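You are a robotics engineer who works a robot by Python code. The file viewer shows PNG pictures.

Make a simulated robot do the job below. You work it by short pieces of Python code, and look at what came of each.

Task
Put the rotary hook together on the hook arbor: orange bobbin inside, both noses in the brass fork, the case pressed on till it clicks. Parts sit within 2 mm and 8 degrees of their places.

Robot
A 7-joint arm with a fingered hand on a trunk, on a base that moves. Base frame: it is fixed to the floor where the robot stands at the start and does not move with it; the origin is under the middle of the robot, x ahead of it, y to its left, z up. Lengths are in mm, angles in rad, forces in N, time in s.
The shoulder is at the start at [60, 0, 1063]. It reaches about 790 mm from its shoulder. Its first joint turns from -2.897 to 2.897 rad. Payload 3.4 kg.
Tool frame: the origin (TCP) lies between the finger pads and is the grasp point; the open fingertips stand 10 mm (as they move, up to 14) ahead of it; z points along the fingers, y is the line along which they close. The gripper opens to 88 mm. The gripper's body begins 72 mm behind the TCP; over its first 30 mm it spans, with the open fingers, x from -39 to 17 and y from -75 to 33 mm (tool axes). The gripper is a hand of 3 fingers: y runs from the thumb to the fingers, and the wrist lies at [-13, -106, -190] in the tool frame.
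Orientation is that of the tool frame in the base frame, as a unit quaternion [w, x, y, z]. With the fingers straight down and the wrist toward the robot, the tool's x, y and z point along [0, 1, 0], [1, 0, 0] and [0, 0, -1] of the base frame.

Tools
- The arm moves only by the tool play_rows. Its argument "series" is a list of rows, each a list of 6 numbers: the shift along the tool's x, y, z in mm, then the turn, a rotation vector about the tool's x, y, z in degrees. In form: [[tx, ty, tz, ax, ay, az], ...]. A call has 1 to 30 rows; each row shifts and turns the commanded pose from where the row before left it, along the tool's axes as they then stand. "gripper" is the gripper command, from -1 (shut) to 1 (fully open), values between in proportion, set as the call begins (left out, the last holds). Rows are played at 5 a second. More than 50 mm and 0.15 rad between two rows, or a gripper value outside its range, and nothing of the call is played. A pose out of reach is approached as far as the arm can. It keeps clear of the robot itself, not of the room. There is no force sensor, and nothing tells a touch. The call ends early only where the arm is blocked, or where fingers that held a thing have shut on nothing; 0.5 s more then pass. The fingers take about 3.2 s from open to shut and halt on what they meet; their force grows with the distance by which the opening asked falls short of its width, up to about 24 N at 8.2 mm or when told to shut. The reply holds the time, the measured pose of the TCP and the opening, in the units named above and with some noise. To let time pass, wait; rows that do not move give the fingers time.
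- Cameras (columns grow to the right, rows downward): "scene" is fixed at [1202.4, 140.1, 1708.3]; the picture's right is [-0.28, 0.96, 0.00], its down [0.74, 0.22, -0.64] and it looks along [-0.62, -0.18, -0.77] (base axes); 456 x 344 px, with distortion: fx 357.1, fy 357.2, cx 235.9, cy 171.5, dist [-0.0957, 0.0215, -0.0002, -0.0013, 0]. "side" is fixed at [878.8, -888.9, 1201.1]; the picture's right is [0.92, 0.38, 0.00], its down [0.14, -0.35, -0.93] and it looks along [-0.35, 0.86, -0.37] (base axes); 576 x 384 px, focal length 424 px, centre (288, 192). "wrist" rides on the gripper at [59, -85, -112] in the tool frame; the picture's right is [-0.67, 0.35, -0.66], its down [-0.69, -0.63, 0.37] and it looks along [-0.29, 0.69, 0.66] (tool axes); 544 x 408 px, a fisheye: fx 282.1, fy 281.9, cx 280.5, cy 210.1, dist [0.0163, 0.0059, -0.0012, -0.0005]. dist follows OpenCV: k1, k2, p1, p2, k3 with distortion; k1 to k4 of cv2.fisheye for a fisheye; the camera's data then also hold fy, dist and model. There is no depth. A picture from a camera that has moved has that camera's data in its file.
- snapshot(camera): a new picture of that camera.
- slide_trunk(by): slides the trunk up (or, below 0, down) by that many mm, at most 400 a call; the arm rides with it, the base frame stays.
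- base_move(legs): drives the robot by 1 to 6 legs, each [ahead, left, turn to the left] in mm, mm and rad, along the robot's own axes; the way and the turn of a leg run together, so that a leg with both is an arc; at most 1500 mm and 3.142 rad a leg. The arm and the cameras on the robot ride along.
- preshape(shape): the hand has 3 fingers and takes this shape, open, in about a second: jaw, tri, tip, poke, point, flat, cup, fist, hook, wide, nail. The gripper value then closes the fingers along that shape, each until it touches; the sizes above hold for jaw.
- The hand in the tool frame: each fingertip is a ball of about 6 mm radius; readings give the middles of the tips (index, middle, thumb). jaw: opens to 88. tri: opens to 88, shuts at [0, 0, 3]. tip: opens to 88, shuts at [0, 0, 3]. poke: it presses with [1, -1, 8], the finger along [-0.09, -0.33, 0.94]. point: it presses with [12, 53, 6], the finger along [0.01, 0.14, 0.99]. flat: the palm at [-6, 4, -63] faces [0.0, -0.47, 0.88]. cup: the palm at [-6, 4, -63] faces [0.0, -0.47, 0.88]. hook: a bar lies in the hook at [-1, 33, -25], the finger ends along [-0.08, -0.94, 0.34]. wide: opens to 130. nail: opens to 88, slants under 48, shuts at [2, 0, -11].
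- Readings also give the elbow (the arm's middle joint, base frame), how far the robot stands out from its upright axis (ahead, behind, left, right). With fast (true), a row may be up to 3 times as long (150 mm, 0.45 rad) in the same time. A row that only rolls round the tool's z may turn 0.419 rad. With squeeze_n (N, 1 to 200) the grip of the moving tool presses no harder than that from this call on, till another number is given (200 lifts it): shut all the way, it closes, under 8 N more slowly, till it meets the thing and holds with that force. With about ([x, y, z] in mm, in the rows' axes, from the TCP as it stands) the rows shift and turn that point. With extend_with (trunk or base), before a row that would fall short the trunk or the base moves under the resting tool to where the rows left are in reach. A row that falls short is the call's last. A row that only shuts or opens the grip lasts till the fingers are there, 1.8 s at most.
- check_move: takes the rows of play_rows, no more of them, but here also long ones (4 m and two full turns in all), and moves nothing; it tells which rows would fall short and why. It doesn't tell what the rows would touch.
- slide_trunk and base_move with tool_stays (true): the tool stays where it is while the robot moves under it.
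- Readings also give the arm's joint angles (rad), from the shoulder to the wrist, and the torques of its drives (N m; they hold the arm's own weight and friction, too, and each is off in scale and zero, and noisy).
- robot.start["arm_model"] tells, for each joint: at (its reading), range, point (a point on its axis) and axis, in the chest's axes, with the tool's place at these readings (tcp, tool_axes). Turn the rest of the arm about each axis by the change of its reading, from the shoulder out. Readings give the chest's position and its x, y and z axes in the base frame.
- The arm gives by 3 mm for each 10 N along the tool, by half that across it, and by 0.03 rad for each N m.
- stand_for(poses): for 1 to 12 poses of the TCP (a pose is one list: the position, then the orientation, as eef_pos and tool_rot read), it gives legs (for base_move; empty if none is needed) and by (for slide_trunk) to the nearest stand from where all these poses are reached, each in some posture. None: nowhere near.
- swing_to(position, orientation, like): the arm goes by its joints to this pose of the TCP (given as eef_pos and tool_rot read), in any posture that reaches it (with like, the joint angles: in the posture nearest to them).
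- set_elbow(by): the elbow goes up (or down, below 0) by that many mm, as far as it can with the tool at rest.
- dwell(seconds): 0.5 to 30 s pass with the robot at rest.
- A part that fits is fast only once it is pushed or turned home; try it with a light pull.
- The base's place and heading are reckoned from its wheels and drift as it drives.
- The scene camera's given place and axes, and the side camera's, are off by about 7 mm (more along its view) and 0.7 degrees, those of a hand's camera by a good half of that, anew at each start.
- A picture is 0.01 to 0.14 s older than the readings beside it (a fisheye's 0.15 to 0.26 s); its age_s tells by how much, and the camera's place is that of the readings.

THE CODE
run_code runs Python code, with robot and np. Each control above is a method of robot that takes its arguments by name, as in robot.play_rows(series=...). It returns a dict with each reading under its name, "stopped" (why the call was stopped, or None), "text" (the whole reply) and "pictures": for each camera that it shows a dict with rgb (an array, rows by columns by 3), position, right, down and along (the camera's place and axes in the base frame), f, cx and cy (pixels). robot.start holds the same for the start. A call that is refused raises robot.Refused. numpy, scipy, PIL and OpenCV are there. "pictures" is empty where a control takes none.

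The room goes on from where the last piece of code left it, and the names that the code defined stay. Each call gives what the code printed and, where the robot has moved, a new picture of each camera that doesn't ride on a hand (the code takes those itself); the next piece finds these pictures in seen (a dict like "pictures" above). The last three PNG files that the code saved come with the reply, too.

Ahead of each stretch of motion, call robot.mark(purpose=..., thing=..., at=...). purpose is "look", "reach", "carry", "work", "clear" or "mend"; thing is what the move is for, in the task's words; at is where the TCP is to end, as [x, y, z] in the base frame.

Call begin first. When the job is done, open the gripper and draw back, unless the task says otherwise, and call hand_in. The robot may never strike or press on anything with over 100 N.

Request:
begin()

```text
The code runs in /workdir/runs/start0.
t: 0.0
eef_pos: [344.7, -254.0, 1135.5]
tool_rot: [0.0, 0.707, 0.707, -0.001]
opening: 87.4
shape: jaw
fingertips: [[4.9, 48.5, 2.0], [-8.8, 49.4, 3.1], [-0.1, -50.0, 1.6]]
joint angles: [0.789, -0.096, -0.18, 1.778, 0.564, 1.126, -1.133]
joint torques: [0.36, -4.2, 0.03, -4.56, 0.3, -0.23, -0.03]
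elbow: [61.3, -6.6, 1323.7]
trunk travel left (down, up): [-536.0, 54.0]
robot x, y, heading: [-1.4, 0.3, 0.001]
stands out: [408.0, 245.0, 239.0, 315.0]
chest position: [-0.5, -0.7, 1062.2]
chest axes: [[1.0, 0.0, 0.0007], [0.0, 1.0, -0.0002], [-0.0007, 0.0002, 1.0]]
at 0 s; pictures: scene, side
```

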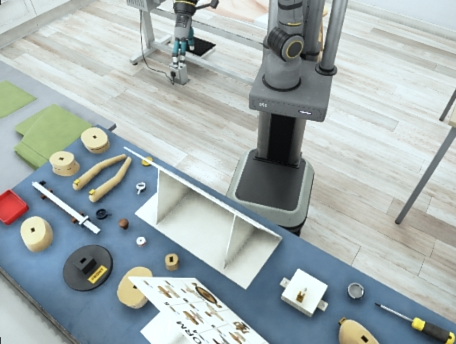

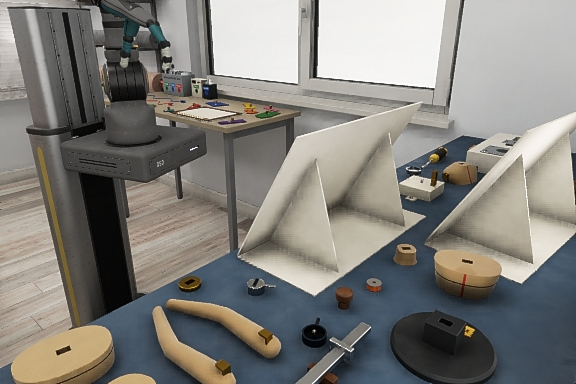

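```python
from PIL import Image
import cv2
s=robot.start
print(s.keys())
print(s['text'])
print(s['arm_model'])
for c in ['scene','side']:
    p=s['pictures'][c]
    print({k:v for k,v in p.items() if k!='rgb'})
    Image.fromarray(p['rgb']).resize((p['rgb'].shape[1]*3,p['rgb'].shape[0]*3),Image.LANCZOS).save(c+'.png')
w=robot.snapshot(camera='wrist')
print(w['text'])
p=w['pictures']['wrist'];print({k:v for k,v in p.items() if k!='rgb'})
Image.fromarray(p['rgb']).resize((p['rgb'].shape[1]*2,p['rgb'].shape[0]*2),Image.LANCZOS).save('wrist.png')
```

```text
dict_keys(['stopped', 'text', 't', 'eef_pos', 'tool_rot', 'opening', 'shape', 'fingertips', 'joint angles', 'joint torques', 'elbow', 'trunk travel left (down, up)', 'robot x, y, heading', 'stands out', 'chest position', 'chest axes', 'pictures', 'arm_model'])
t: 0.0
eef_pos: [344.7, -254.0, 1135.5]
tool_rot: [0.0, 0.707, 0.707, -0.001]
opening: 87.4
shape: jaw
fingertips: [[4.9, 48.5, 2.0], [-8.8, 49.4, 3.1], [-0.1, -50.0, 1.6]]
joint angles: [0.789, -0.096, -0.18, 1.778, 0.564, 1.126, -1.133]
joint torques: [0.36, -4.2, 0.03, -4.56, 0.3, -0.23, -0.03]
elbow: [61.3, -6.6, 1323.7]
trunk travel left (down, up): [-536.0, 54.0]
robot x, y, heading: [-1.4, 0.3, 0.001]
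stands out: [408.0, 245.0, 239.0, 315.0]
chest position: [-0.5, -0.7, 1062.2]
chest axes: [[1.0, 0.0, 0.0007], [0.0, 1.0, -0.0002], [-0.0007, 0.0002, 1.0]]
{'at': [0.78924, -0.09617, -0.17925, 1.77919, 0.56304, 1.12539, -1.1322], 'range': [[-2.86234, 2.86234], [-1.46608, 2.05949], [-2.56563, 2.56563], [0.03491, 2.56563], [-2.86234, 2.86234], [-2.00713, 2.00713], [-3.00197, 3.00197]], 'point': [[60.6, -0.2, -153.2], [60.7, -0.2, 0.3], [55.5, 5.1, 78.1], [62.5, -10.6, 262.7], [120.5, -95.4, 285.4], [239.8, -268.0, 261.3], [281.9, -268.0, 205.4]], 'axis': [[-0.0007, 0.0002, -1.0], [0.7098, 0.7044, -0.0003], [-0.067, 0.068, 0.9954], [0.8234, 0.5672, 0.0167], [0.5651, -0.8171, -0.114], [0.7236, 0.4245, 0.5443], [0.6012, 0.0, -0.7991]], 'slides': [False, False, False, False, False, False, False], 'tcp': [345.6, -255.3, 71.4], 'tool_axes': [[0.0002, 1.0, 0.0002], [1.0, -0.0002, -0.0008], [-0.0008, 0.0002, -1.0]]}
{'position': array([1202.4,  140.1, 1708.3]), 'right': array([-0.2846,  0.9587,  0.    ]), 'down': array([ 0.7352,  0.2183, -0.6417]), 'along': array([-0.6152, -0.1826, -0.7669]), 'f': 357.1, 'cx': 235.9, 'cy': 171.5, 'fy': 357.2, 'dist': array([-0.0957,  0.0215, -0.0002, -0.0013,  0.    ]), 'model': 'radial', 'age_s': 0.106}
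{'position': array([ 878.8, -888.9, 1201.1]), 'right': array([0.9248, 0.3805, 0.    ]), 'down': array([ 0.1425, -0.3462, -0.9273]), 'along': array([-0.3529,  0.8575, -0.3744]), 'f': 424.1, 'cx': 288.0, 'cy': 192.0, 'age_s': 0.13}
taken
{'position': array([ 259.3, -197.5, 1246.8]), 'right': array([ 0.3465, -0.6701,  0.6564]), 'down': array([-0.6302, -0.6846, -0.3662]), 'along': array([ 0.6948, -0.2867, -0.6595]), 'f': 282.1, 'cx': 280.5, 'cy': 210.1, 'fy': 281.9, 'dist': array([ 0.0163,  0.0059, -0.0012, -0.0005]), 'model': 'fisheye', 'age_s': 0.233}
at 0 s; pictures: scene.png, side.png, wrist.png
```

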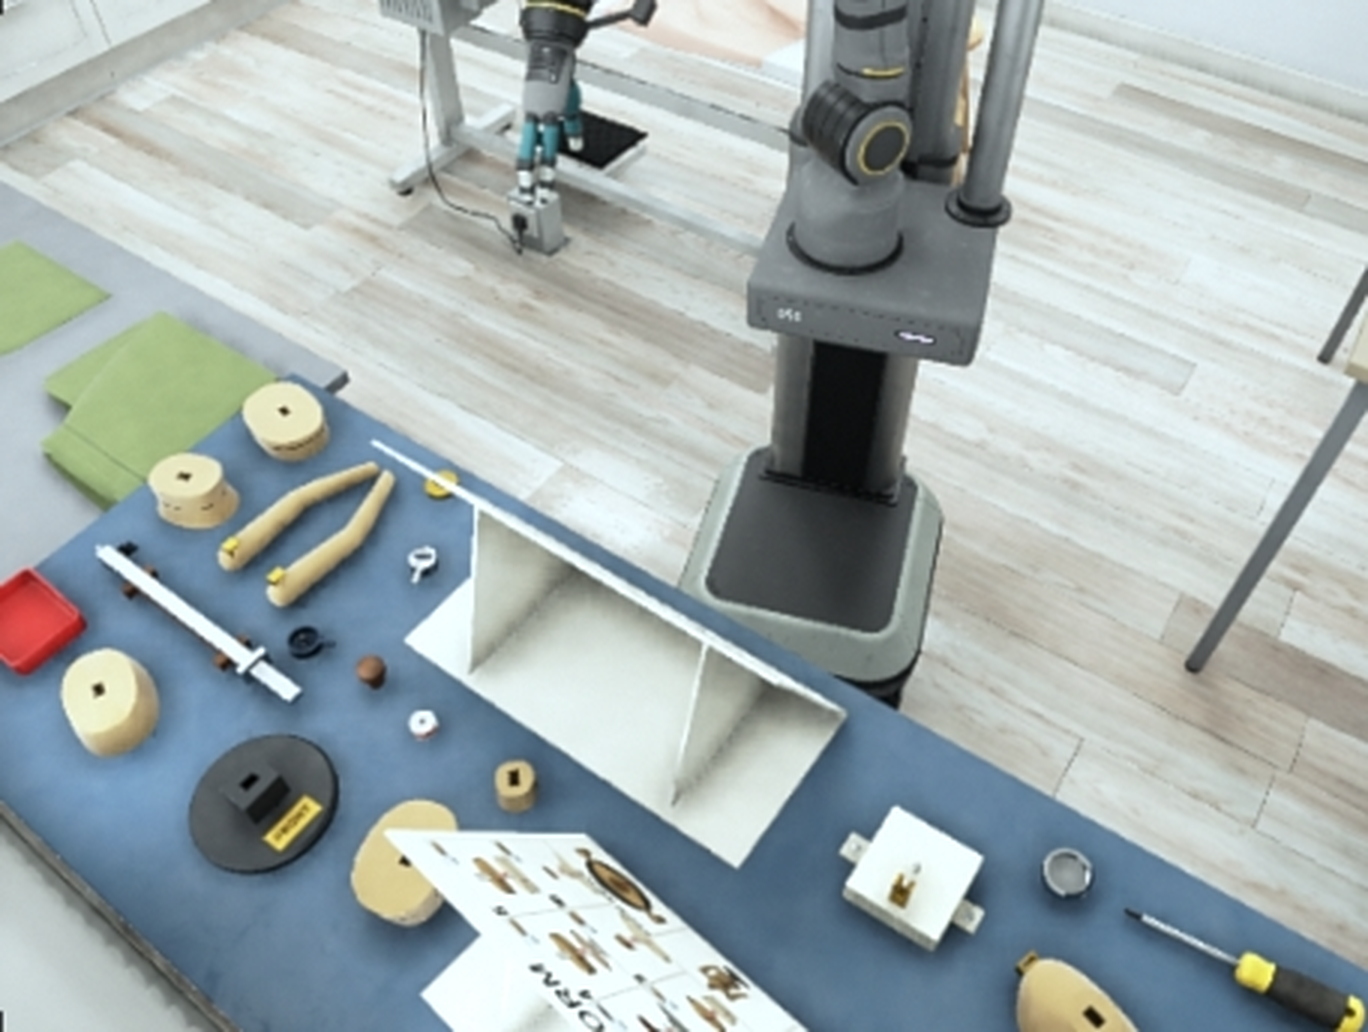

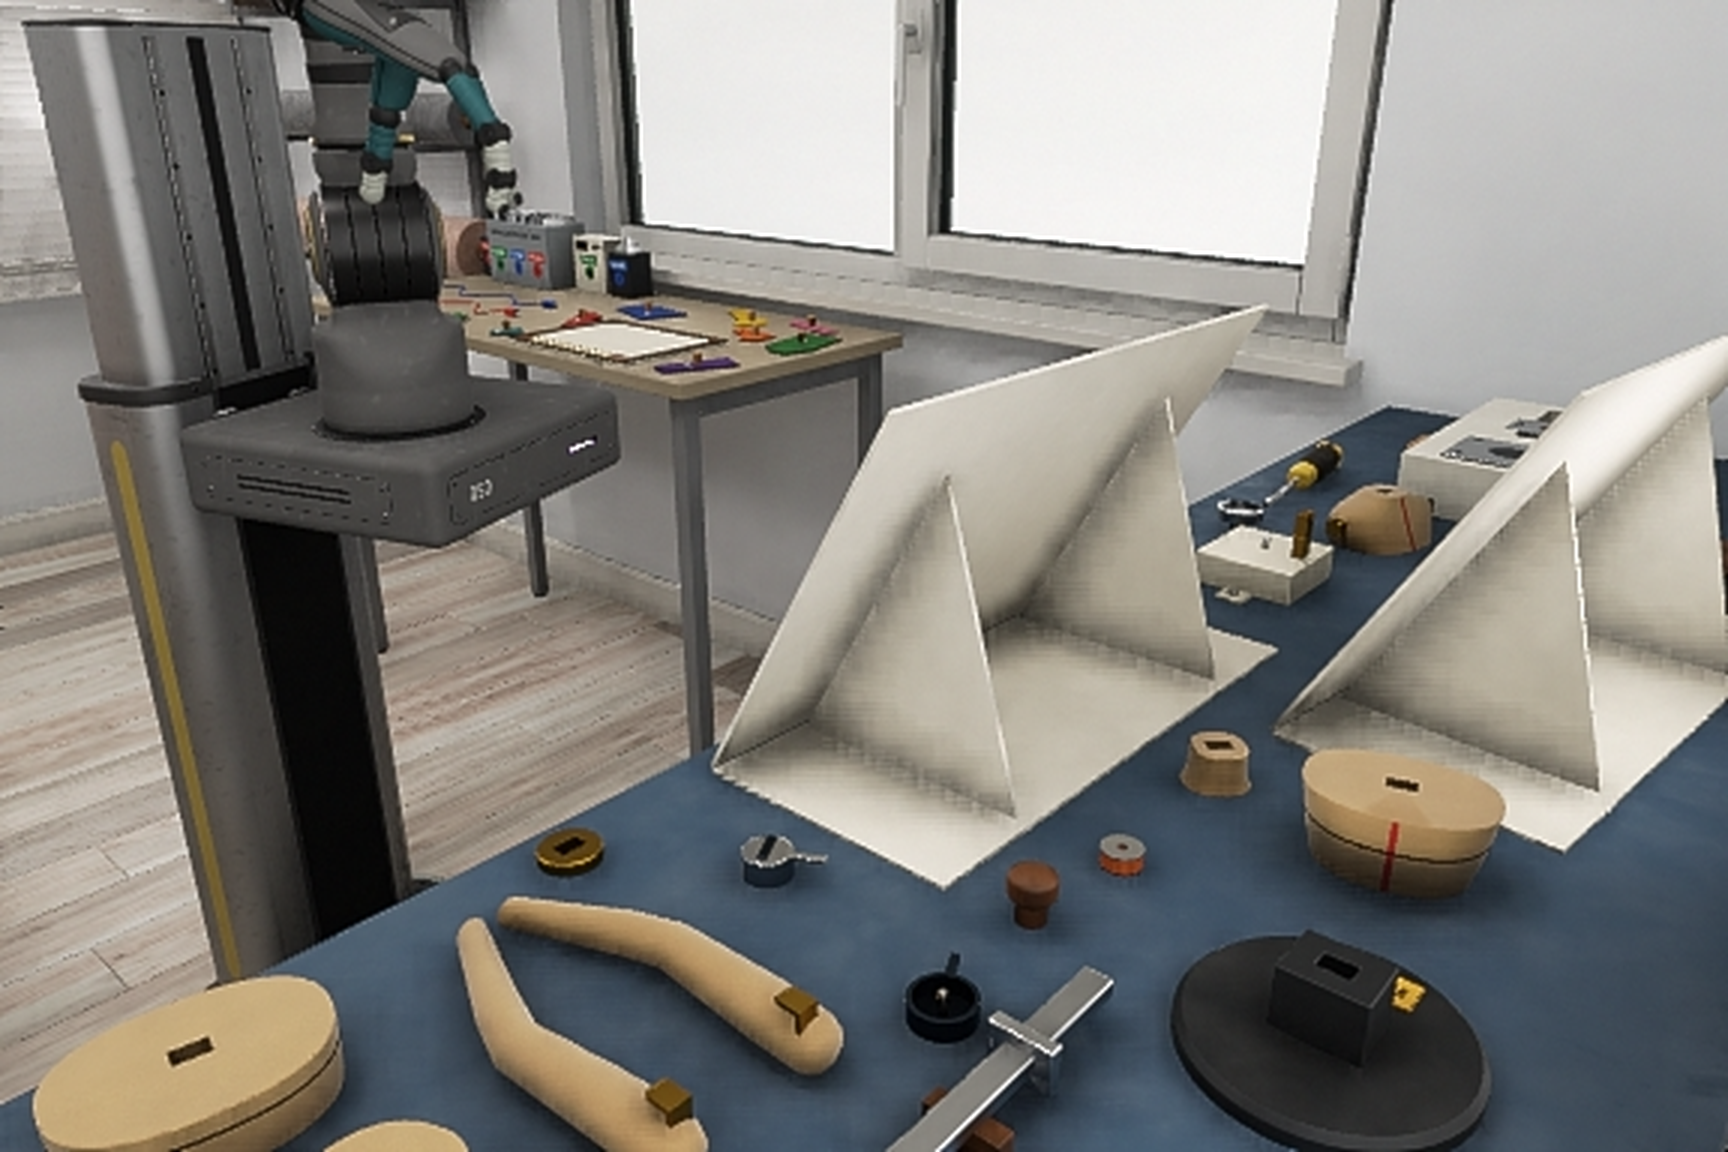

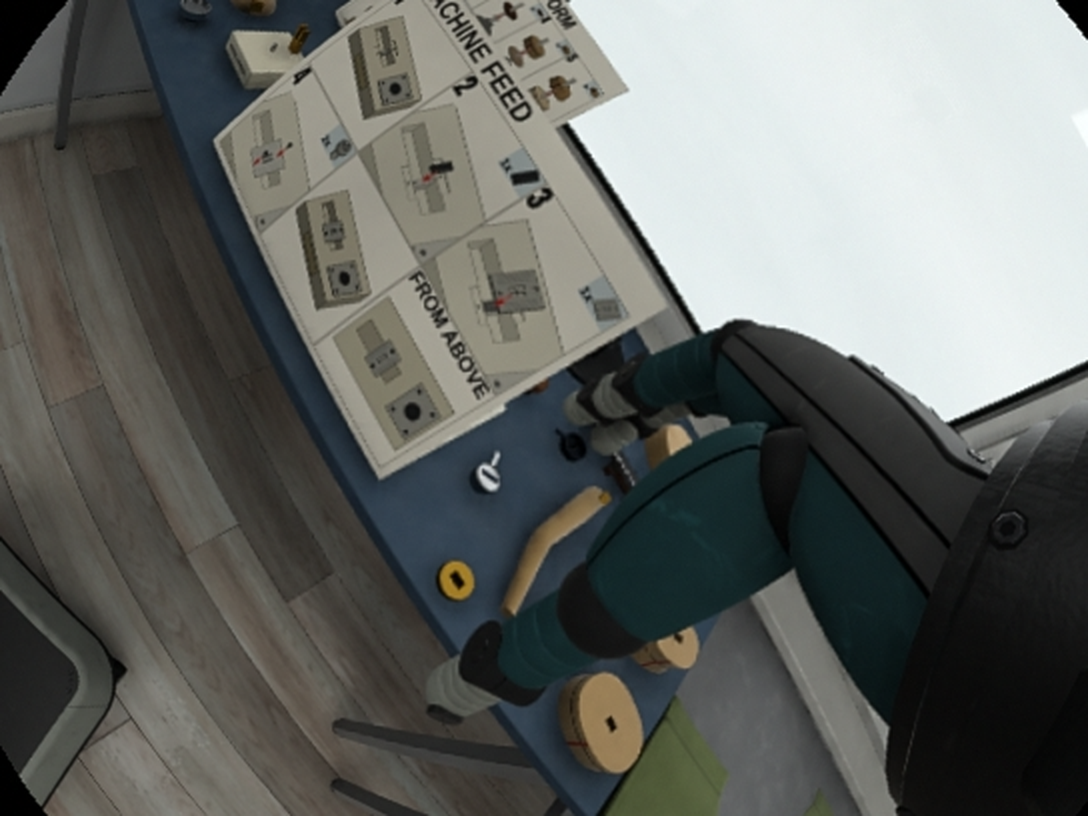

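```python
from scipy.spatial.transform import Rotation as Rot
from scipy.optimize import least_squares
def avg(cam,n=6):
    ims=[]
    for i in range(n):
        p=robot.snapshot(camera=cam)['pictures'][cam]
        ims.append(p['rgb'].astype(float))
    p=dict(p);p['rgb']=np.mean(ims,0);p['ims']=ims
    return p
def Rc(p):
    R=np.array([p['right'],p['down'],p['along']],float)
    u,_,vt=np.linalg.svd(R);return u@vt
def K(p): return np.array([[p['f'],0,p['cx']],[0,p.get('fy',p['f']),p['cy']],[0,0,1.]])
def proj(p,X):
    X=np.atleast_2d(np.array(X,float));Xc=(X-p['position'])@Rc(p).T
    if p.get('model')=='fisheye':
        r=np.hypot(Xc[:,0],Xc[:,1]);th=np.arctan2(r,Xc[:,2]);k=p['dist']
        td=th*(1+k[0]*th**2+k[1]*th**4+k[2]*th**6+k[3]*th**8)
        s_=td/np.maximum(r,1e-9)
        return np.c_[p['f']*Xc[:,0]*s_+p['cx'],p['fy']*Xc[:,1]*s_+p['cy']]
    d=p.get('dist',np.zeros(5))
    return cv2.projectPoints(Xc.reshape(-1,1,3),np.zeros(3),np.zeros(3),K(p),np.array(d,float))[0].reshape(-1,2)
def ray(p,uv):
    uv=np.array(uv,float).reshape(-1,1,2)
    if p.get('model')=='fisheye': n=cv2.fisheye.undistortPoints(uv,K(p),np.array(p['dist'],float))
    else: n=cv2.undistortPoints(uv,K(p),np.array(p.get('dist',np.zeros(5)),float))
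    n=n.reshape(-1,2);d=np.c_[n,np.ones(len(n))]@Rc(p)
    d/=np.linalg.norm(d,axis=1)[:,None]
    return d[0] if len(d)==1 else d
def onz(p,uv,z):
    d=np.atleast_2d(ray(p,uv));r=p['position']+d*((z-p['position'][2])/d[:,2])[:,None]
    return r[0] if len(r)==1 else r
def tri(obs):
    A=np.zeros((3,3));b=np.zeros(3)
    for p,uv in obs:
        d=ray(p,uv);M=np.eye(3)-np.outer(d,d);A+=M;b+=M@p['position']
    X=np.linalg.solve(A,b)
    return X,[np.round(proj(p,X)[0]-uv,2) for p,uv in obs]
def crop(p,c,h,s,gamma=1.0,interp=cv2.INTER_CUBIC,grid=True):
    im=np.clip(p['rgb'],0,255).astype(np.float32)
    hx,hy=(h,h) if np.isscalar(h) else h
    x0,y0=int(round(c[0]))-hx,int(round(c[1]))-hy
    M=np.array([[s,0,-x0*s],[0,s,-y0*s]],float)
    o=cv2.warpAffine(im,M,(2*hx*s,2*hy*s),flags=interp)
    o=(255*(np.clip(o,0,255)/255)**gamma).astype(np.uint8)
    if grid:
        st=10 if hx<=60 else 20
        for x in range((x0//st+1)*st,x0+2*hx,st):
            cv2.line(o,((x-x0)*s,0),((x-x0)*s,8),(255,255,0),1);cv2.putText(o,str(x),((x-x0)*s-12,20),0,0.4,(255,255,0),1)
        for y in range((y0//st+1)*st,y0+2*hy,st):
            cv2.line(o,(0,(y-y0)*s),(8,(y-y0)*s),(255,255,0),1);cv2.putText(o,str(y),(10,(y-y0)*s+4),0,0.4,(255,255,0),1)
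    return o
def save(o,n): Image.fromarray(o).save(n+'.png')
np.set_printoptions(precision=2,suppress=True)
SC0=avg('scene',8);SD0=avg('side',8);W0=avg('wrist',8)
print([np.std(P['ims'],axis=0).mean() for P in (SC0,SD0,W0)])
save(np.vstack([np.hstack([crop(SD0,c,25,12,.8) for c in [(260,287),(314,333)]]),np.hstack([crop(SD0,c,25,12,.8) for c in [(374,285),(422,182)]])]),'a')
save(np.vstack([np.hstack([crop(SC0,c,20,12,.9) for c in [(141,188),(102,214),(141,241)]]),np.hstack([crop(SC0,c,20,12,1.5) for c in [(304,292),(356,291),(147,161)]])]),'b')
save(np.vstack([np.hstack([crop(W0,c,25,12,.7) for c in [(244,237),(285,222)]]),np.hstack([crop(W0,c,25,12,.7) for c in [(135,25),(98,20)]])]),'c')
```

```text
[np.float64(0.7055773018410523), np.float64(0.690919585722158), np.float64(2.741525877875263)]
at 0 s; pictures: a.png, b.png, c.png
```

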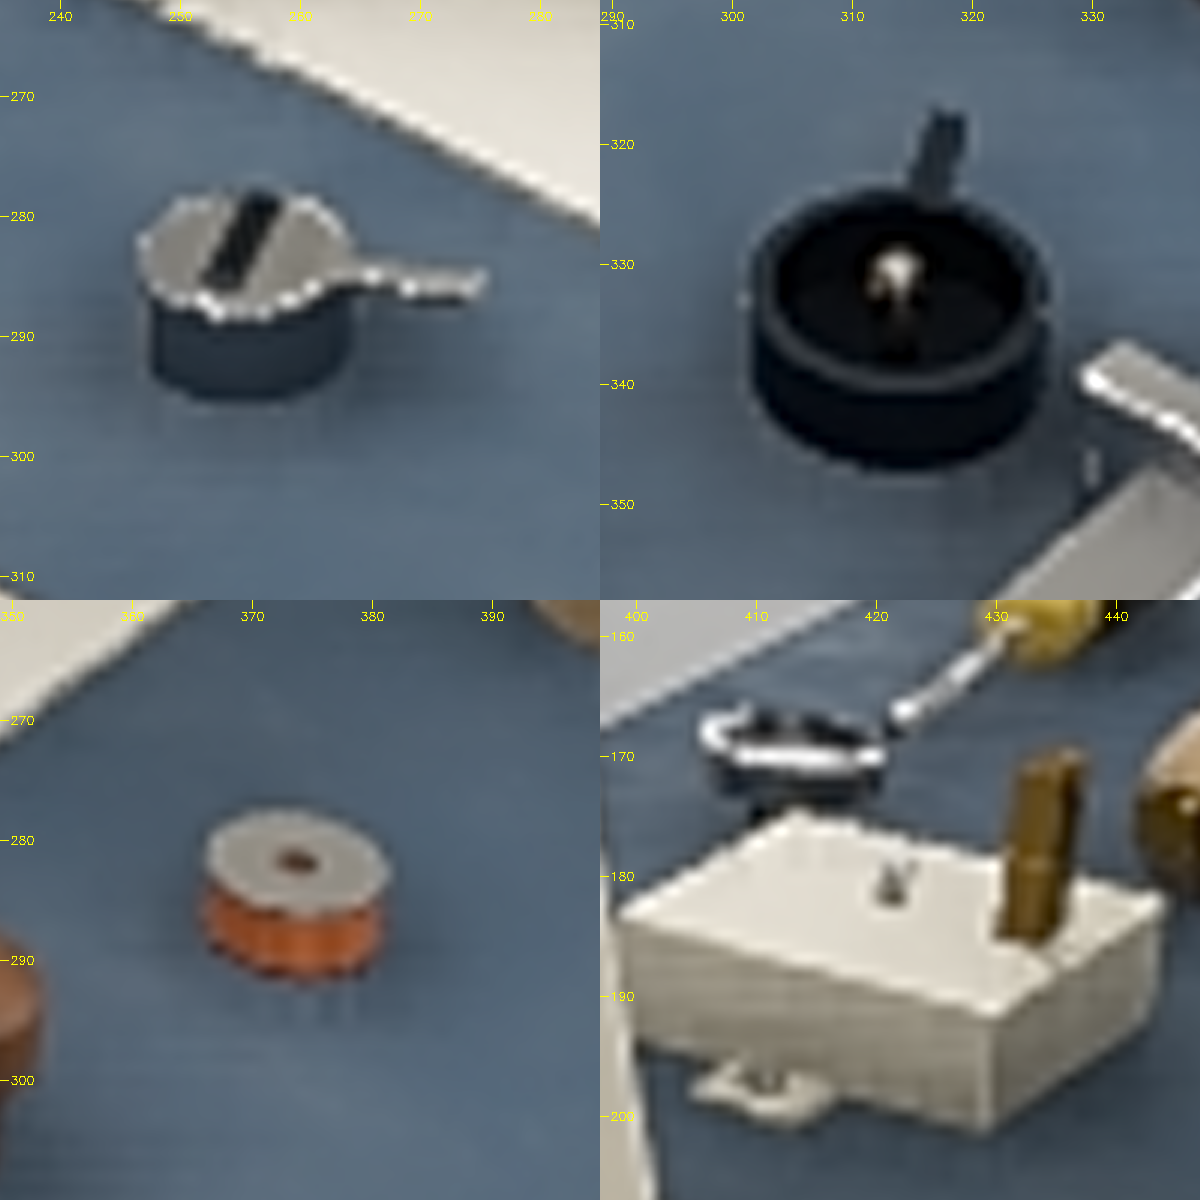

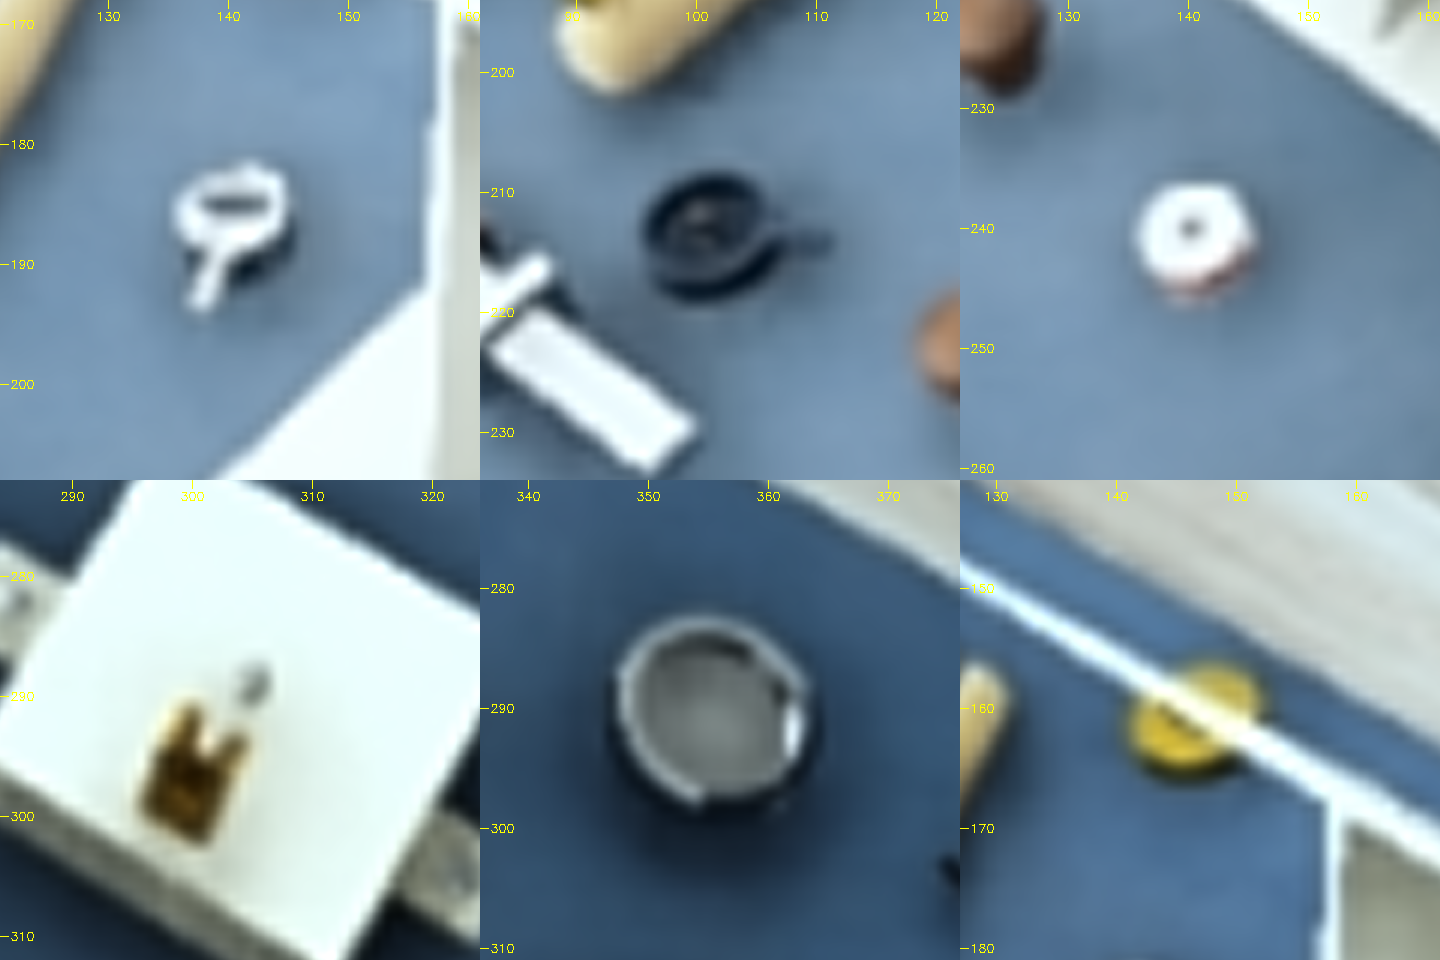

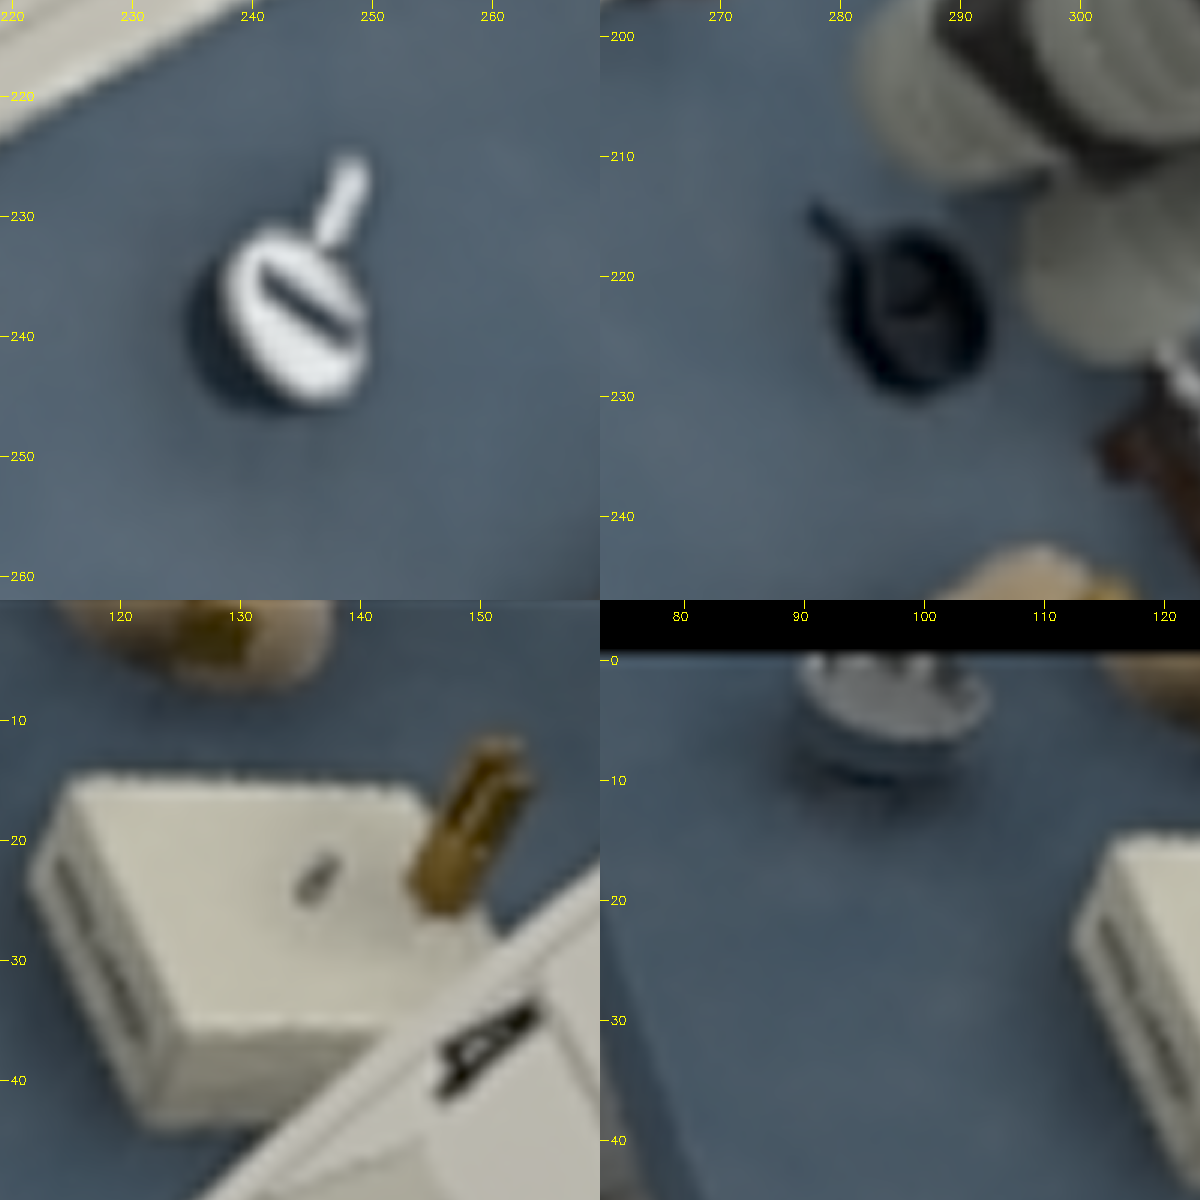

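```python
pts={
'case_top':[(SD0,(255.4,283.0)),(SC0,(140.3,185.7)),(W0,(243.7,238.3))],
'case_nose':[(SD0,(275,285.7)),(SC0,(137.7,193.5)),(W0,(248.4,225.2))],
'basket_pin':[(SD0,(313.5,330.5)),(SC0,(100.8,212.8)),(W0,(286.5,222))],
'basket_nose':[(SD0,(318,317.2)),(SC0,(111.2,214.3)),(W0,(277.8,214.3))],
'bobbin':[(SD0,(373.7,281.7)),(SC0,(140.2,240))],
'arbor_base':[(SD0,(421.3,182)),(SC0,(304.7,290)),(W0,(135.7,24.5))],
'hook':[(SD0,(413,168.3)),(SC0,(355.2,290))],
'blk_near_right':[(SD0,(398.5,183)),(W0,(125,36))],
'blk_near_left':[(SD0,(413.5,174.5)),(W0,(115.7,15)),(SC0,(298.7,268.5))],
'blk_far_left':[(SD0,(444,182)),(W0,(144,15.7)),(SC0,(327.5,286))],
'blk_far_right':[(SD0,(430,191.7)),(SC0,(281,296))],
'fork_top':[(SD0,(434.5,170.3)),(SC0,(301.5,292.5)),(W0,(152,12.8))],
'card_tr':[(SD0,(296.5,137)),(SC0,(124,147)),(W0,(333.5,154))],
'card_tl':[(SD0,(421.5,101.5)),(W0,(196,-20))],
'card_br':[(SD0,(237.5,256)),(W0,(190,239))],
'card_base_fr':[(SD0,(314.7,295.5)),(SC0,(134.7,213))],
'card_base_fl':[(SD0,(425.5,216.3)),(SC0,(246,289))],
'card_bl':[(SC0,(282,238)),(W0,(107,70.5))],
'card2_tr':[(SD0,(527,131.5)),(SC0,(128,277))],
'knob':[(SD0,(344,292)),(SC0,(123.5,222))],
'brass':[(SD0,(189.5,282)),(SC0,(146.5,160.5)),(W0,(228,290))],
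}
P0={}
for k,v in pts.items():
    X,r=tri(v);P0[k]=X;print(k,X,r)
```

```text
case_top [ 604.92 -357.06  790.76] [array([2.04, 3.48]), array([ 1.92, -1.67]), array([ 2.14, -0.33])]
case_nose [ 637.88 -350.46  791.35] [array([2.16, 2.74]), array([ 1.82, -1.37]), array([1.92, 0.13])]
basket_pin [ 734.1  -429.75  788.31] [array([3.44, 5.28]), array([ 2.45, -2.24]), array([ 1.75, -0.73])]
basket_nose [ 729.9  -397.75  787.86] [array([3.2 , 4.32]), array([ 1.76, -2.22]), array([ 1.06, -0.67])]
bobbin [ 787.4  -272.21  789.77] [array([3.35, 2.16]), array([ 0.92, -2.07])]
arbor_base [811.27 211.79 809.76] [array([ 2.36, -0.59]), array([ 0.25, -1.49]), array([-0.88,  1.4 ])]
hook [771.29 343.21 798.01] [array([0.81, 0.5 ]), array([ 0.27, -1.01])]
blk_near_right [752.57 183.09 809.74] [array([ 0.73, -1.02]), array([-0.52,  1.23])]
blk_near_left [768.57 210.74 832.08] [array([-5.65, -3.04]), array([10.19,  7.46]), array([9.99, 1.62])]
blk_far_left [838.04 241.7  825.61] [array([-7.95, -8.5 ]), array([-6.24, -2.53]), array([-11.76,  13.01])]
blk_far_right [838.45 156.64 802.01] [array([2.22, 1.24]), array([ 0.78, -2.28])]
fork_top [839.16 201.47 850.63] [array([ 2.01, -1.14]), array([-0.07, -0.96]), array([-1.15,  1.46])]
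card_tr [ 663.56 -324.05 1039.81] [array([2.36, 2.62]), array([ 0.74, -1.61]), array([1.01, 0.13])]
card_tl [ 789.56  111.25 1028.25] [array([-0.97,  2.15]), array([ 1.36, -2.02])]
card_br [ 518.73 -267.37  781.13] [array([ 0.44, -0.2 ]), array([-0.02,  0.49])]
card_base_fr [ 703.14 -335.27  781.13] [array([2.77, 2.06]), array([ 0.61, -1.69])]
card_base_fl [838.04  62.02 776.52] [array([1.54, 0.87]), array([ 0.54, -1.4 ])]
card_bl [664.48 123.99 783.1 ] [array([ 0.72, -0.2 ]), array([0.75, 0.55])]
card2_tr [ 982.4  -146.22 1039.22] [array([3.83, 1.3 ]), array([ 1.53, -2.59])]
knob [ 753.73 -340.88  804.77] [array([3.46, 2.4 ]), array([ 0.84, -2.01])]
brass [ 493.65 -388.33  783.65] [array([1.1 , 3.42]), array([ 2.14, -1.33]), array([ 3.09, -0.54])]
at 0 s; pictures: none, as the robot has not moved
```

```python
save(crop(SD0,(130,100),(100,100),6,.7),'a')
save(crop(SC0,(250,120),(110,120),5,.8),'b')
save(crop(SD0,(400,230),(176,140),4,.9),'c')
```

```text
at 0 s; pictures: a.png, b.png, c.png
```

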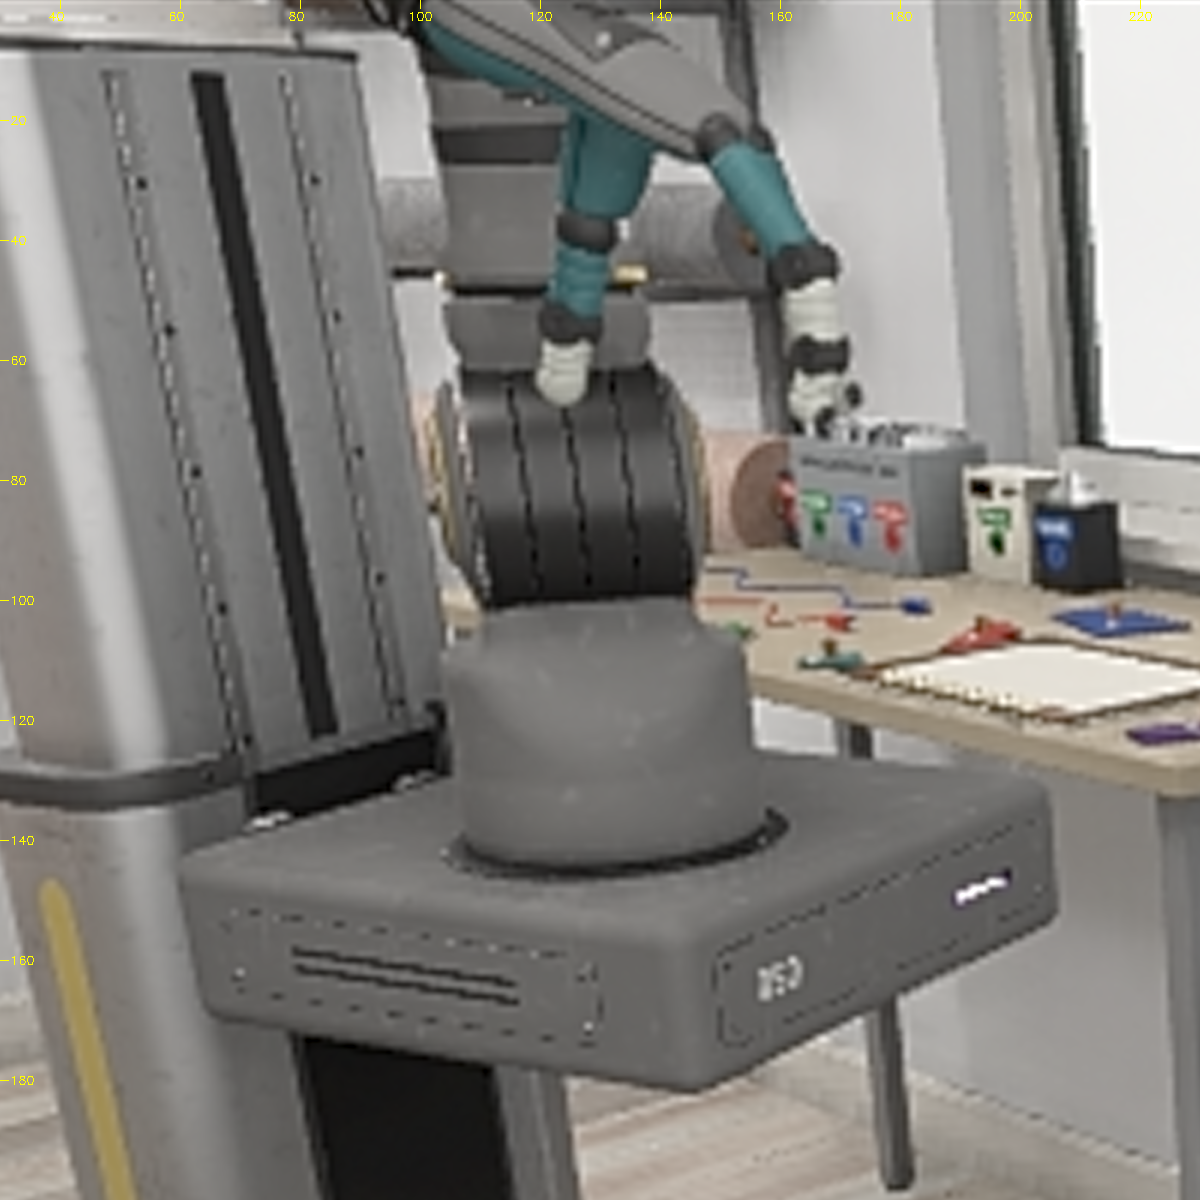

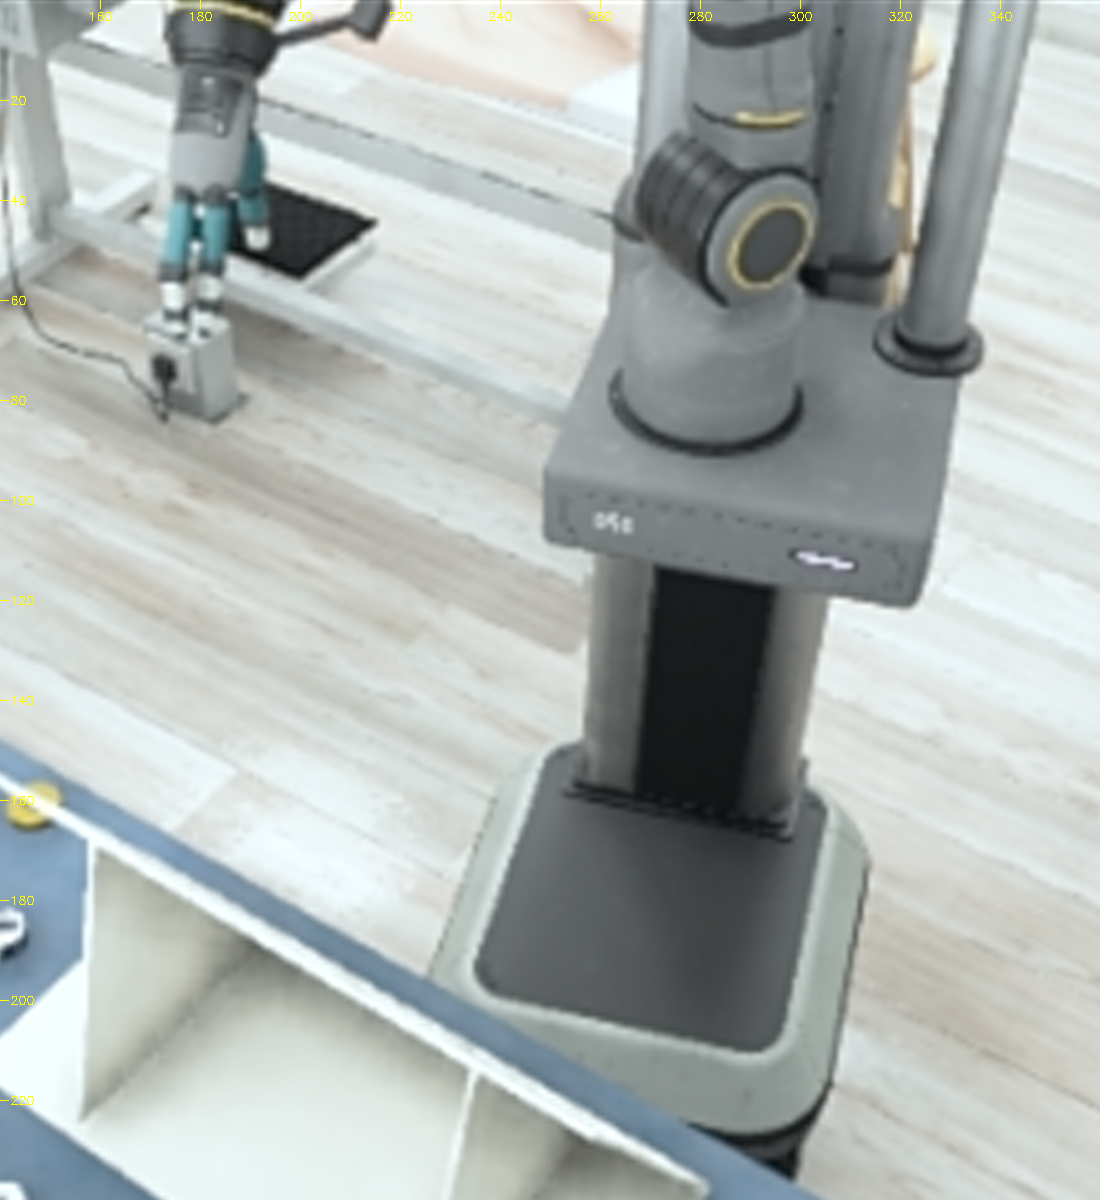

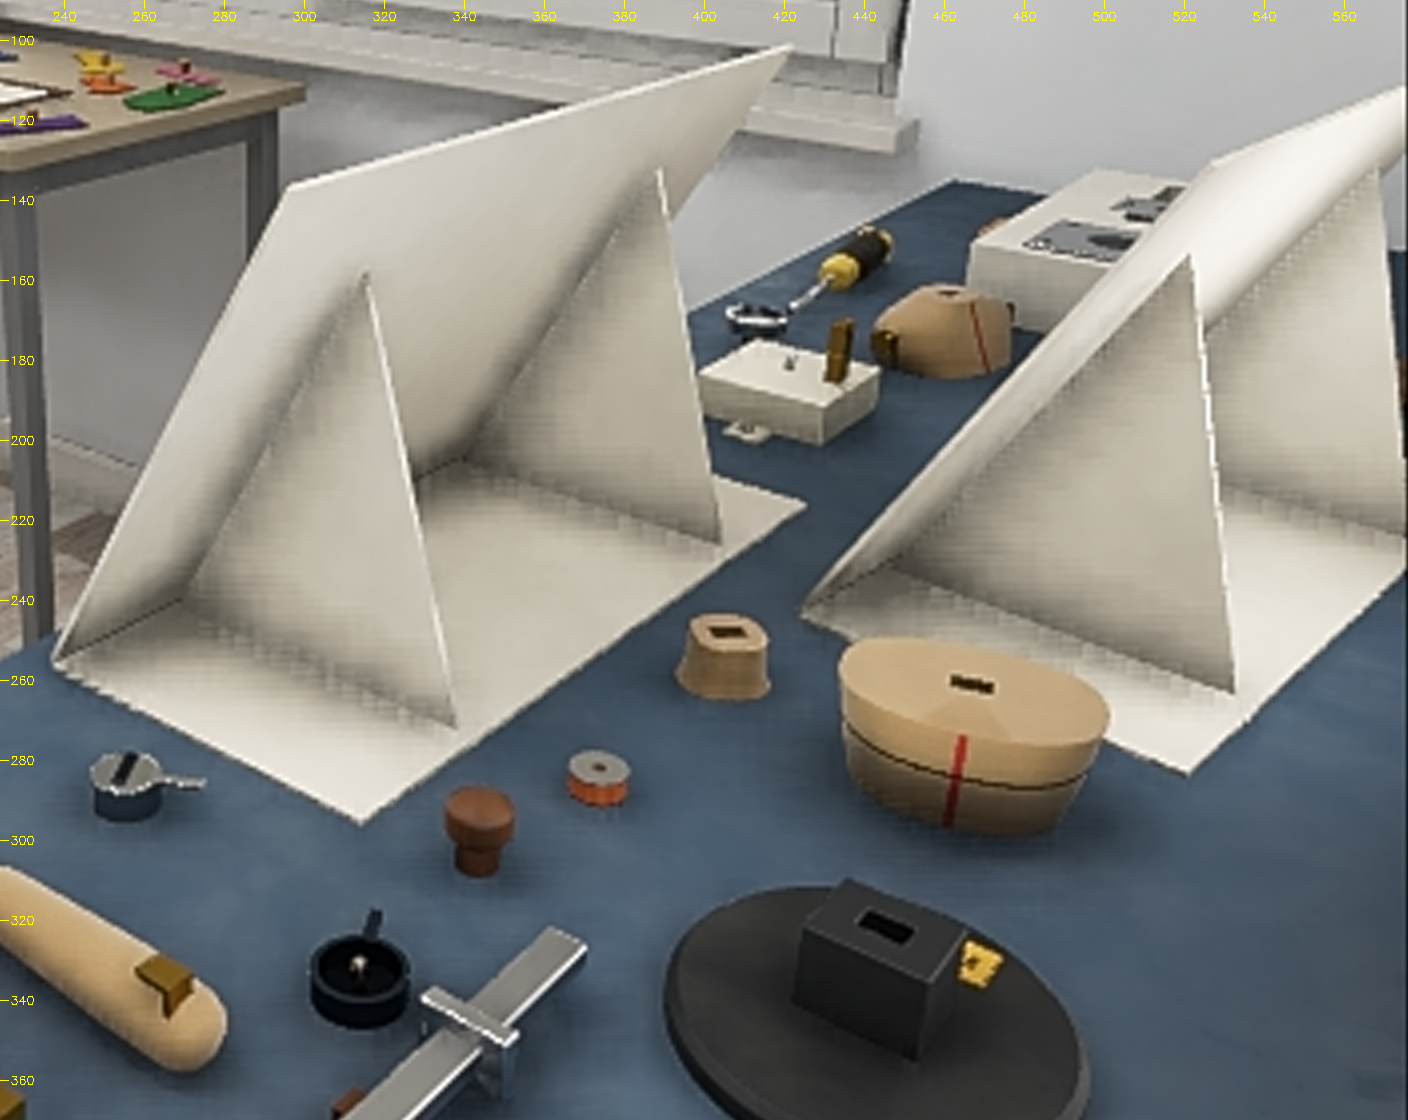

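```python
def adj(p,x):
    q=dict(p);R=Rc(p)@Rot.from_rotvec(x[3:6]).as_matrix().T
    q['position']=p['position']+x[:3];q['right'],q['down'],q['along']=R
    return q
cams={'sd':SD0,'sc':SC0,'w':W0}
ob={
'case_top':dict(sd=(255.4,283.0),sc=(140.3,185.7),w=(243.7,238.3)),
'case_nose':dict(sd=(275,285.7),sc=(137.7,193.5),w=(248.4,225.2)),
'basket_pin':dict(sd=(313.5,330.5),sc=(100.8,212.8),w=(286.5,222)),
'basket_nose':dict(sd=(318,317.2),sc=(111.2,214.3),w=(277.8,214.3)),
'bobbin':dict(sd=(373.7,281.7),sc=(140.2,240)),
'arbor_base':dict(sd=(421.3,182),sc=(304.7,290),w=(135.7,24.5)),
'hook':dict(sd=(413,168.3),sc=(355.2,290)),
'blk_nr':dict(sd=(398.5,183),w=(125,36)),
'blk_nl':dict(sd=(413.5,174.5),w=(115.7,15),sc=(327.5,286)),
'blk_fl':dict(sd=(444,182),w=(144,15.7),sc=(311.5,312.5)),
'blk_fr':dict(sd=(430,191.7),sc=(281,296)),
'fork_top':dict(sd=(434.5,170.3),sc=(301.5,292.5),w=(152,12.8)),
'card_tr':dict(sd=(296.2,136.7),sc=(124,147),w=(333.5,154)),
'card_tl':dict(sd=(422,101.3),sc=(258.5,226.7)),
'card_br':dict(sd=(237.5,256),w=(190,239)),
'card_base_fr':dict(sd=(314.5,295.7),sc=(134.7,213)),
'card_base_fl':dict(sd=(425.5,216.3),sc=(246,289)),
'card_bl':dict(sc=(282,238),w=(107,70.5)),
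'card2_tr':dict(sd=(527,131),sc=(128,277)),
'card2_base':dict(sd=(521,283),sc=(140,331)),
'knob':dict(sd=(344,292),sc=(123.5,222)),
'brass':dict(sd=(189.5,282),sc=(146.5,160.5),w=(228,290)),
'tri1_foot':dict(sd=(338,271.5),sc=(156.3,224)),
'tri2_foot':dict(sd=(404.3,226),sc=(223.7,268.5)),
'neck':dict(sd=(406,248),sc=(171.3,259.3)),
'foot':dict(sd=(445.5,322),sc=(83,260.3)),
'hip':dict(sd=(63.3,350.3),sc=(94.3,137),w=(305.3,361.7)),
'chest':dict(sd=(467,261),sc=(135.5,287)),
'plat_logo':dict(sd=(193.7,147.7),sc=(305,111.7)),
'plat_num':dict(sd=(160,162.8),sc=(262.7,104.3)),
'thumb':dict(sd=(123.7,63),sc=(191.5,47.5)),
}
ob['blk_nr']['sc']=(298.7,268.5)
names=list(ob)
X0=np.array([tri([(cams[c],uv) for c,uv in ob[n].items()])[0] for n in names])
def q2R(q): return Rot.from_quat([q[1],q[2],q[3],q[0]]).as_matrix()
def R2q(R):
    q=Rot.from_matrix(R).as_quat();return [float(q[3]),float(q[0]),float(q[1]),float(q[2])]
thumbW=np.array(s['eef_pos'])+q2R(s['tool_rot'])@np.array(s['fingertips'][2])
def res(x):
    cs={c:adj(cams[c],x[6*i:6*i+6]) for i,c in enumerate(cams)}
    X=x[18:].reshape(-1,3);r=[]
    for n,Xi in zip(names,X):
        for c,uv in ob[n].items(): r+=list((proj(cs[c],Xi)[0]-uv)/0.6)
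    for i,sg in enumerate([1,1,.55]): r+=list(x[6*i:6*i+3]/(5*sg))+list(x[6*i+3:6*i+6]/(0.008*sg))
    r+=list((X[names.index('thumb')]-thumbW)/2)
    zs=[X[names.index(n)][2] for n in ['card_base_fr','card_base_fl','card2_base','card_br','card_bl']]
    r+=list((np.array(zs)-np.mean(zs))/1.5)
    return np.array(r)
o=least_squares(res,np.r_[np.zeros(18),X0.ravel()],loss='soft_l1',x_scale='jac')
print(o.x[:18].reshape(3,6)*[1,1,1,57,57,57],np.sqrt(np.mean(o.fun**2)))
CADJ={c:o.x[6*i:6*i+6] for i,c in enumerate(cams)}
SD,SC,WW=[adj(cams[c],CADJ[c]) for c in cams]
PP=dict(zip(names,o.x[18:].reshape(-1,3)))
TH=np.radians(-19.5);U=np.array([np.cos(TH),np.sin(TH),0]);V=np.array([-np.sin(TH),np.cos(TH),0]);Z=np.array([0,0,1.])
T=np.array([U,V,Z])
for n in names: print(n,PP[n],T@PP[n])
print('table edge',[T@onz(SC,uv,778) for uv in [(97,125),(300,237),(455,323)]],[T@onz(SD,uv,778) for uv in [(0,368),(237,249),(462,135)]])
print('plat',[onz(SC,uv,905) for uv in [(249,93),(325,108)]],tri([(SD,(146,182)),(SC,(250,108))]),tri([(SD,(205,153)),(SC,(323,120))]))
print('base',[onz(SC,uv,300) for uv in [(226,195),(290,226),(313,172),(247,152)]])
```

```text
[[ 0.2  -2.46 -0.31  0.38  0.01 -0.22]
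 [-2.5  -0.49  0.19 -0.02  0.22 -0.83]
 [ 0.66  1.2   1.34 -0.25 -0.02  0.5 ]] 0.4745457557026273
case_top [ 600.77 -350.41  795.85] [ 683.28 -129.77  795.85]
case_nose [ 634.1  -344.12  795.73] [ 712.6  -112.72  795.73]
basket_pin [ 728.98 -422.83  793.25] [ 828.31 -155.24  793.25]
basket_nose [ 725.39 -391.72  792.92] [ 814.54 -127.11  792.92]
bobbin [ 783.15 -266.09  792.9 ] [827.05  10.59 792.9 ]
arbor_base [810.44 216.63 812.91] [691.64 474.74 812.91]
hook [773.88 346.76 806.15] [613.74 585.2  806.15]
blk_nr [754.41 190.85 810.36] [647.43 431.73 810.36]
blk_nl [783.6  273.03 811.29] [647.51 518.94 811.29]
blk_fl [864.73 243.28 811.95] [733.92 517.98 811.95]
blk_fr [838.62 160.19 809.44] [737.05 430.93 809.44]
fork_top [838.38 206.22 854.01] [721.45 474.25 854.01]
card_tr [ 658.31 -316.23 1044.57] [ 726.11  -78.34 1044.57]
card_tl [ 798.53   77.76 1045.56] [ 726.77  339.85 1045.56]
card_br [ 520.19 -265.23  784.11] [578.89 -76.38 784.11]
card_base_fr [ 698.06 -328.48  783.13] [767.67 -76.62 783.13]
card_base_fl [837.67  66.21 783.39] [767.53 342.03 783.39]
card_bl [660.15 128.36 784.52] [579.44 341.36 784.52]
card2_tr [ 980.5  -142.27 1045.02] [ 971.76  193.19 1045.02]
card2_base [1018.01 -160.03  784.31] [1013.04  188.97  784.31]
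knob [ 748.69 -334.16  806.94] [817.29 -65.07 806.94]
brass [ 489.79 -381.12  788.83] [ 588.92 -195.76  788.83]
tri1_foot [ 715.08 -246.07  784.99] [756.2    6.75 784.99]
tri2_foot [798.76  -7.91 784.24] [755.58 259.17 784.24]
neck [ 820.2  -151.18  806.61] [823.62 131.28 806.61]
foot [ 900.54 -375.91  825.81] [974.37 -53.74 825.81]
hip [ 453.75 -602.85  813.83] [ 628.96 -416.81  813.83]
chest [ 925.53 -203.25  830.72] [940.29 117.35 830.72]
plat_logo [174.86 112.38 865.26] [127.32 164.3  865.26]
plat_num [177.23 -44.52 865.66] [181.93  17.19 865.66]
thumb [ 294.68 -254.26 1133.32] [ 362.65 -141.3  1133.32]
table edge [array([ 561.23, -497.37,  778.  ]), array([540.88, 382.58, 778.  ]), array([535.31, 847.27, 778.  ])] [array([ 554.43, -473.92,  778.  ]), array([549.18, -51.43, 778.  ]), array([ 527.27, 1204.2 ,  778.  ])]
plat [array([175.32, -98.26, 905.  ]), array([182.74, 178.64, 905.  ])] (array([167.35, -94.19, 828.54]), [array([-0.17, -0.17]), array([0.  , 0.16])]) (array([163.76, 182.87, 830.6 ]), [array([-0.55, -0.6 ]), array([-0.03,  0.68])])
base [array([ 213.93, -186.77,  300.  ]), array([303.8 , 146.92, 300.  ]), array([-48.95, 204.63, 300.  ]), array([ -93.02, -160.37,  300.  ])]
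at 0 s; pictures: none, as the robot has not moved
```

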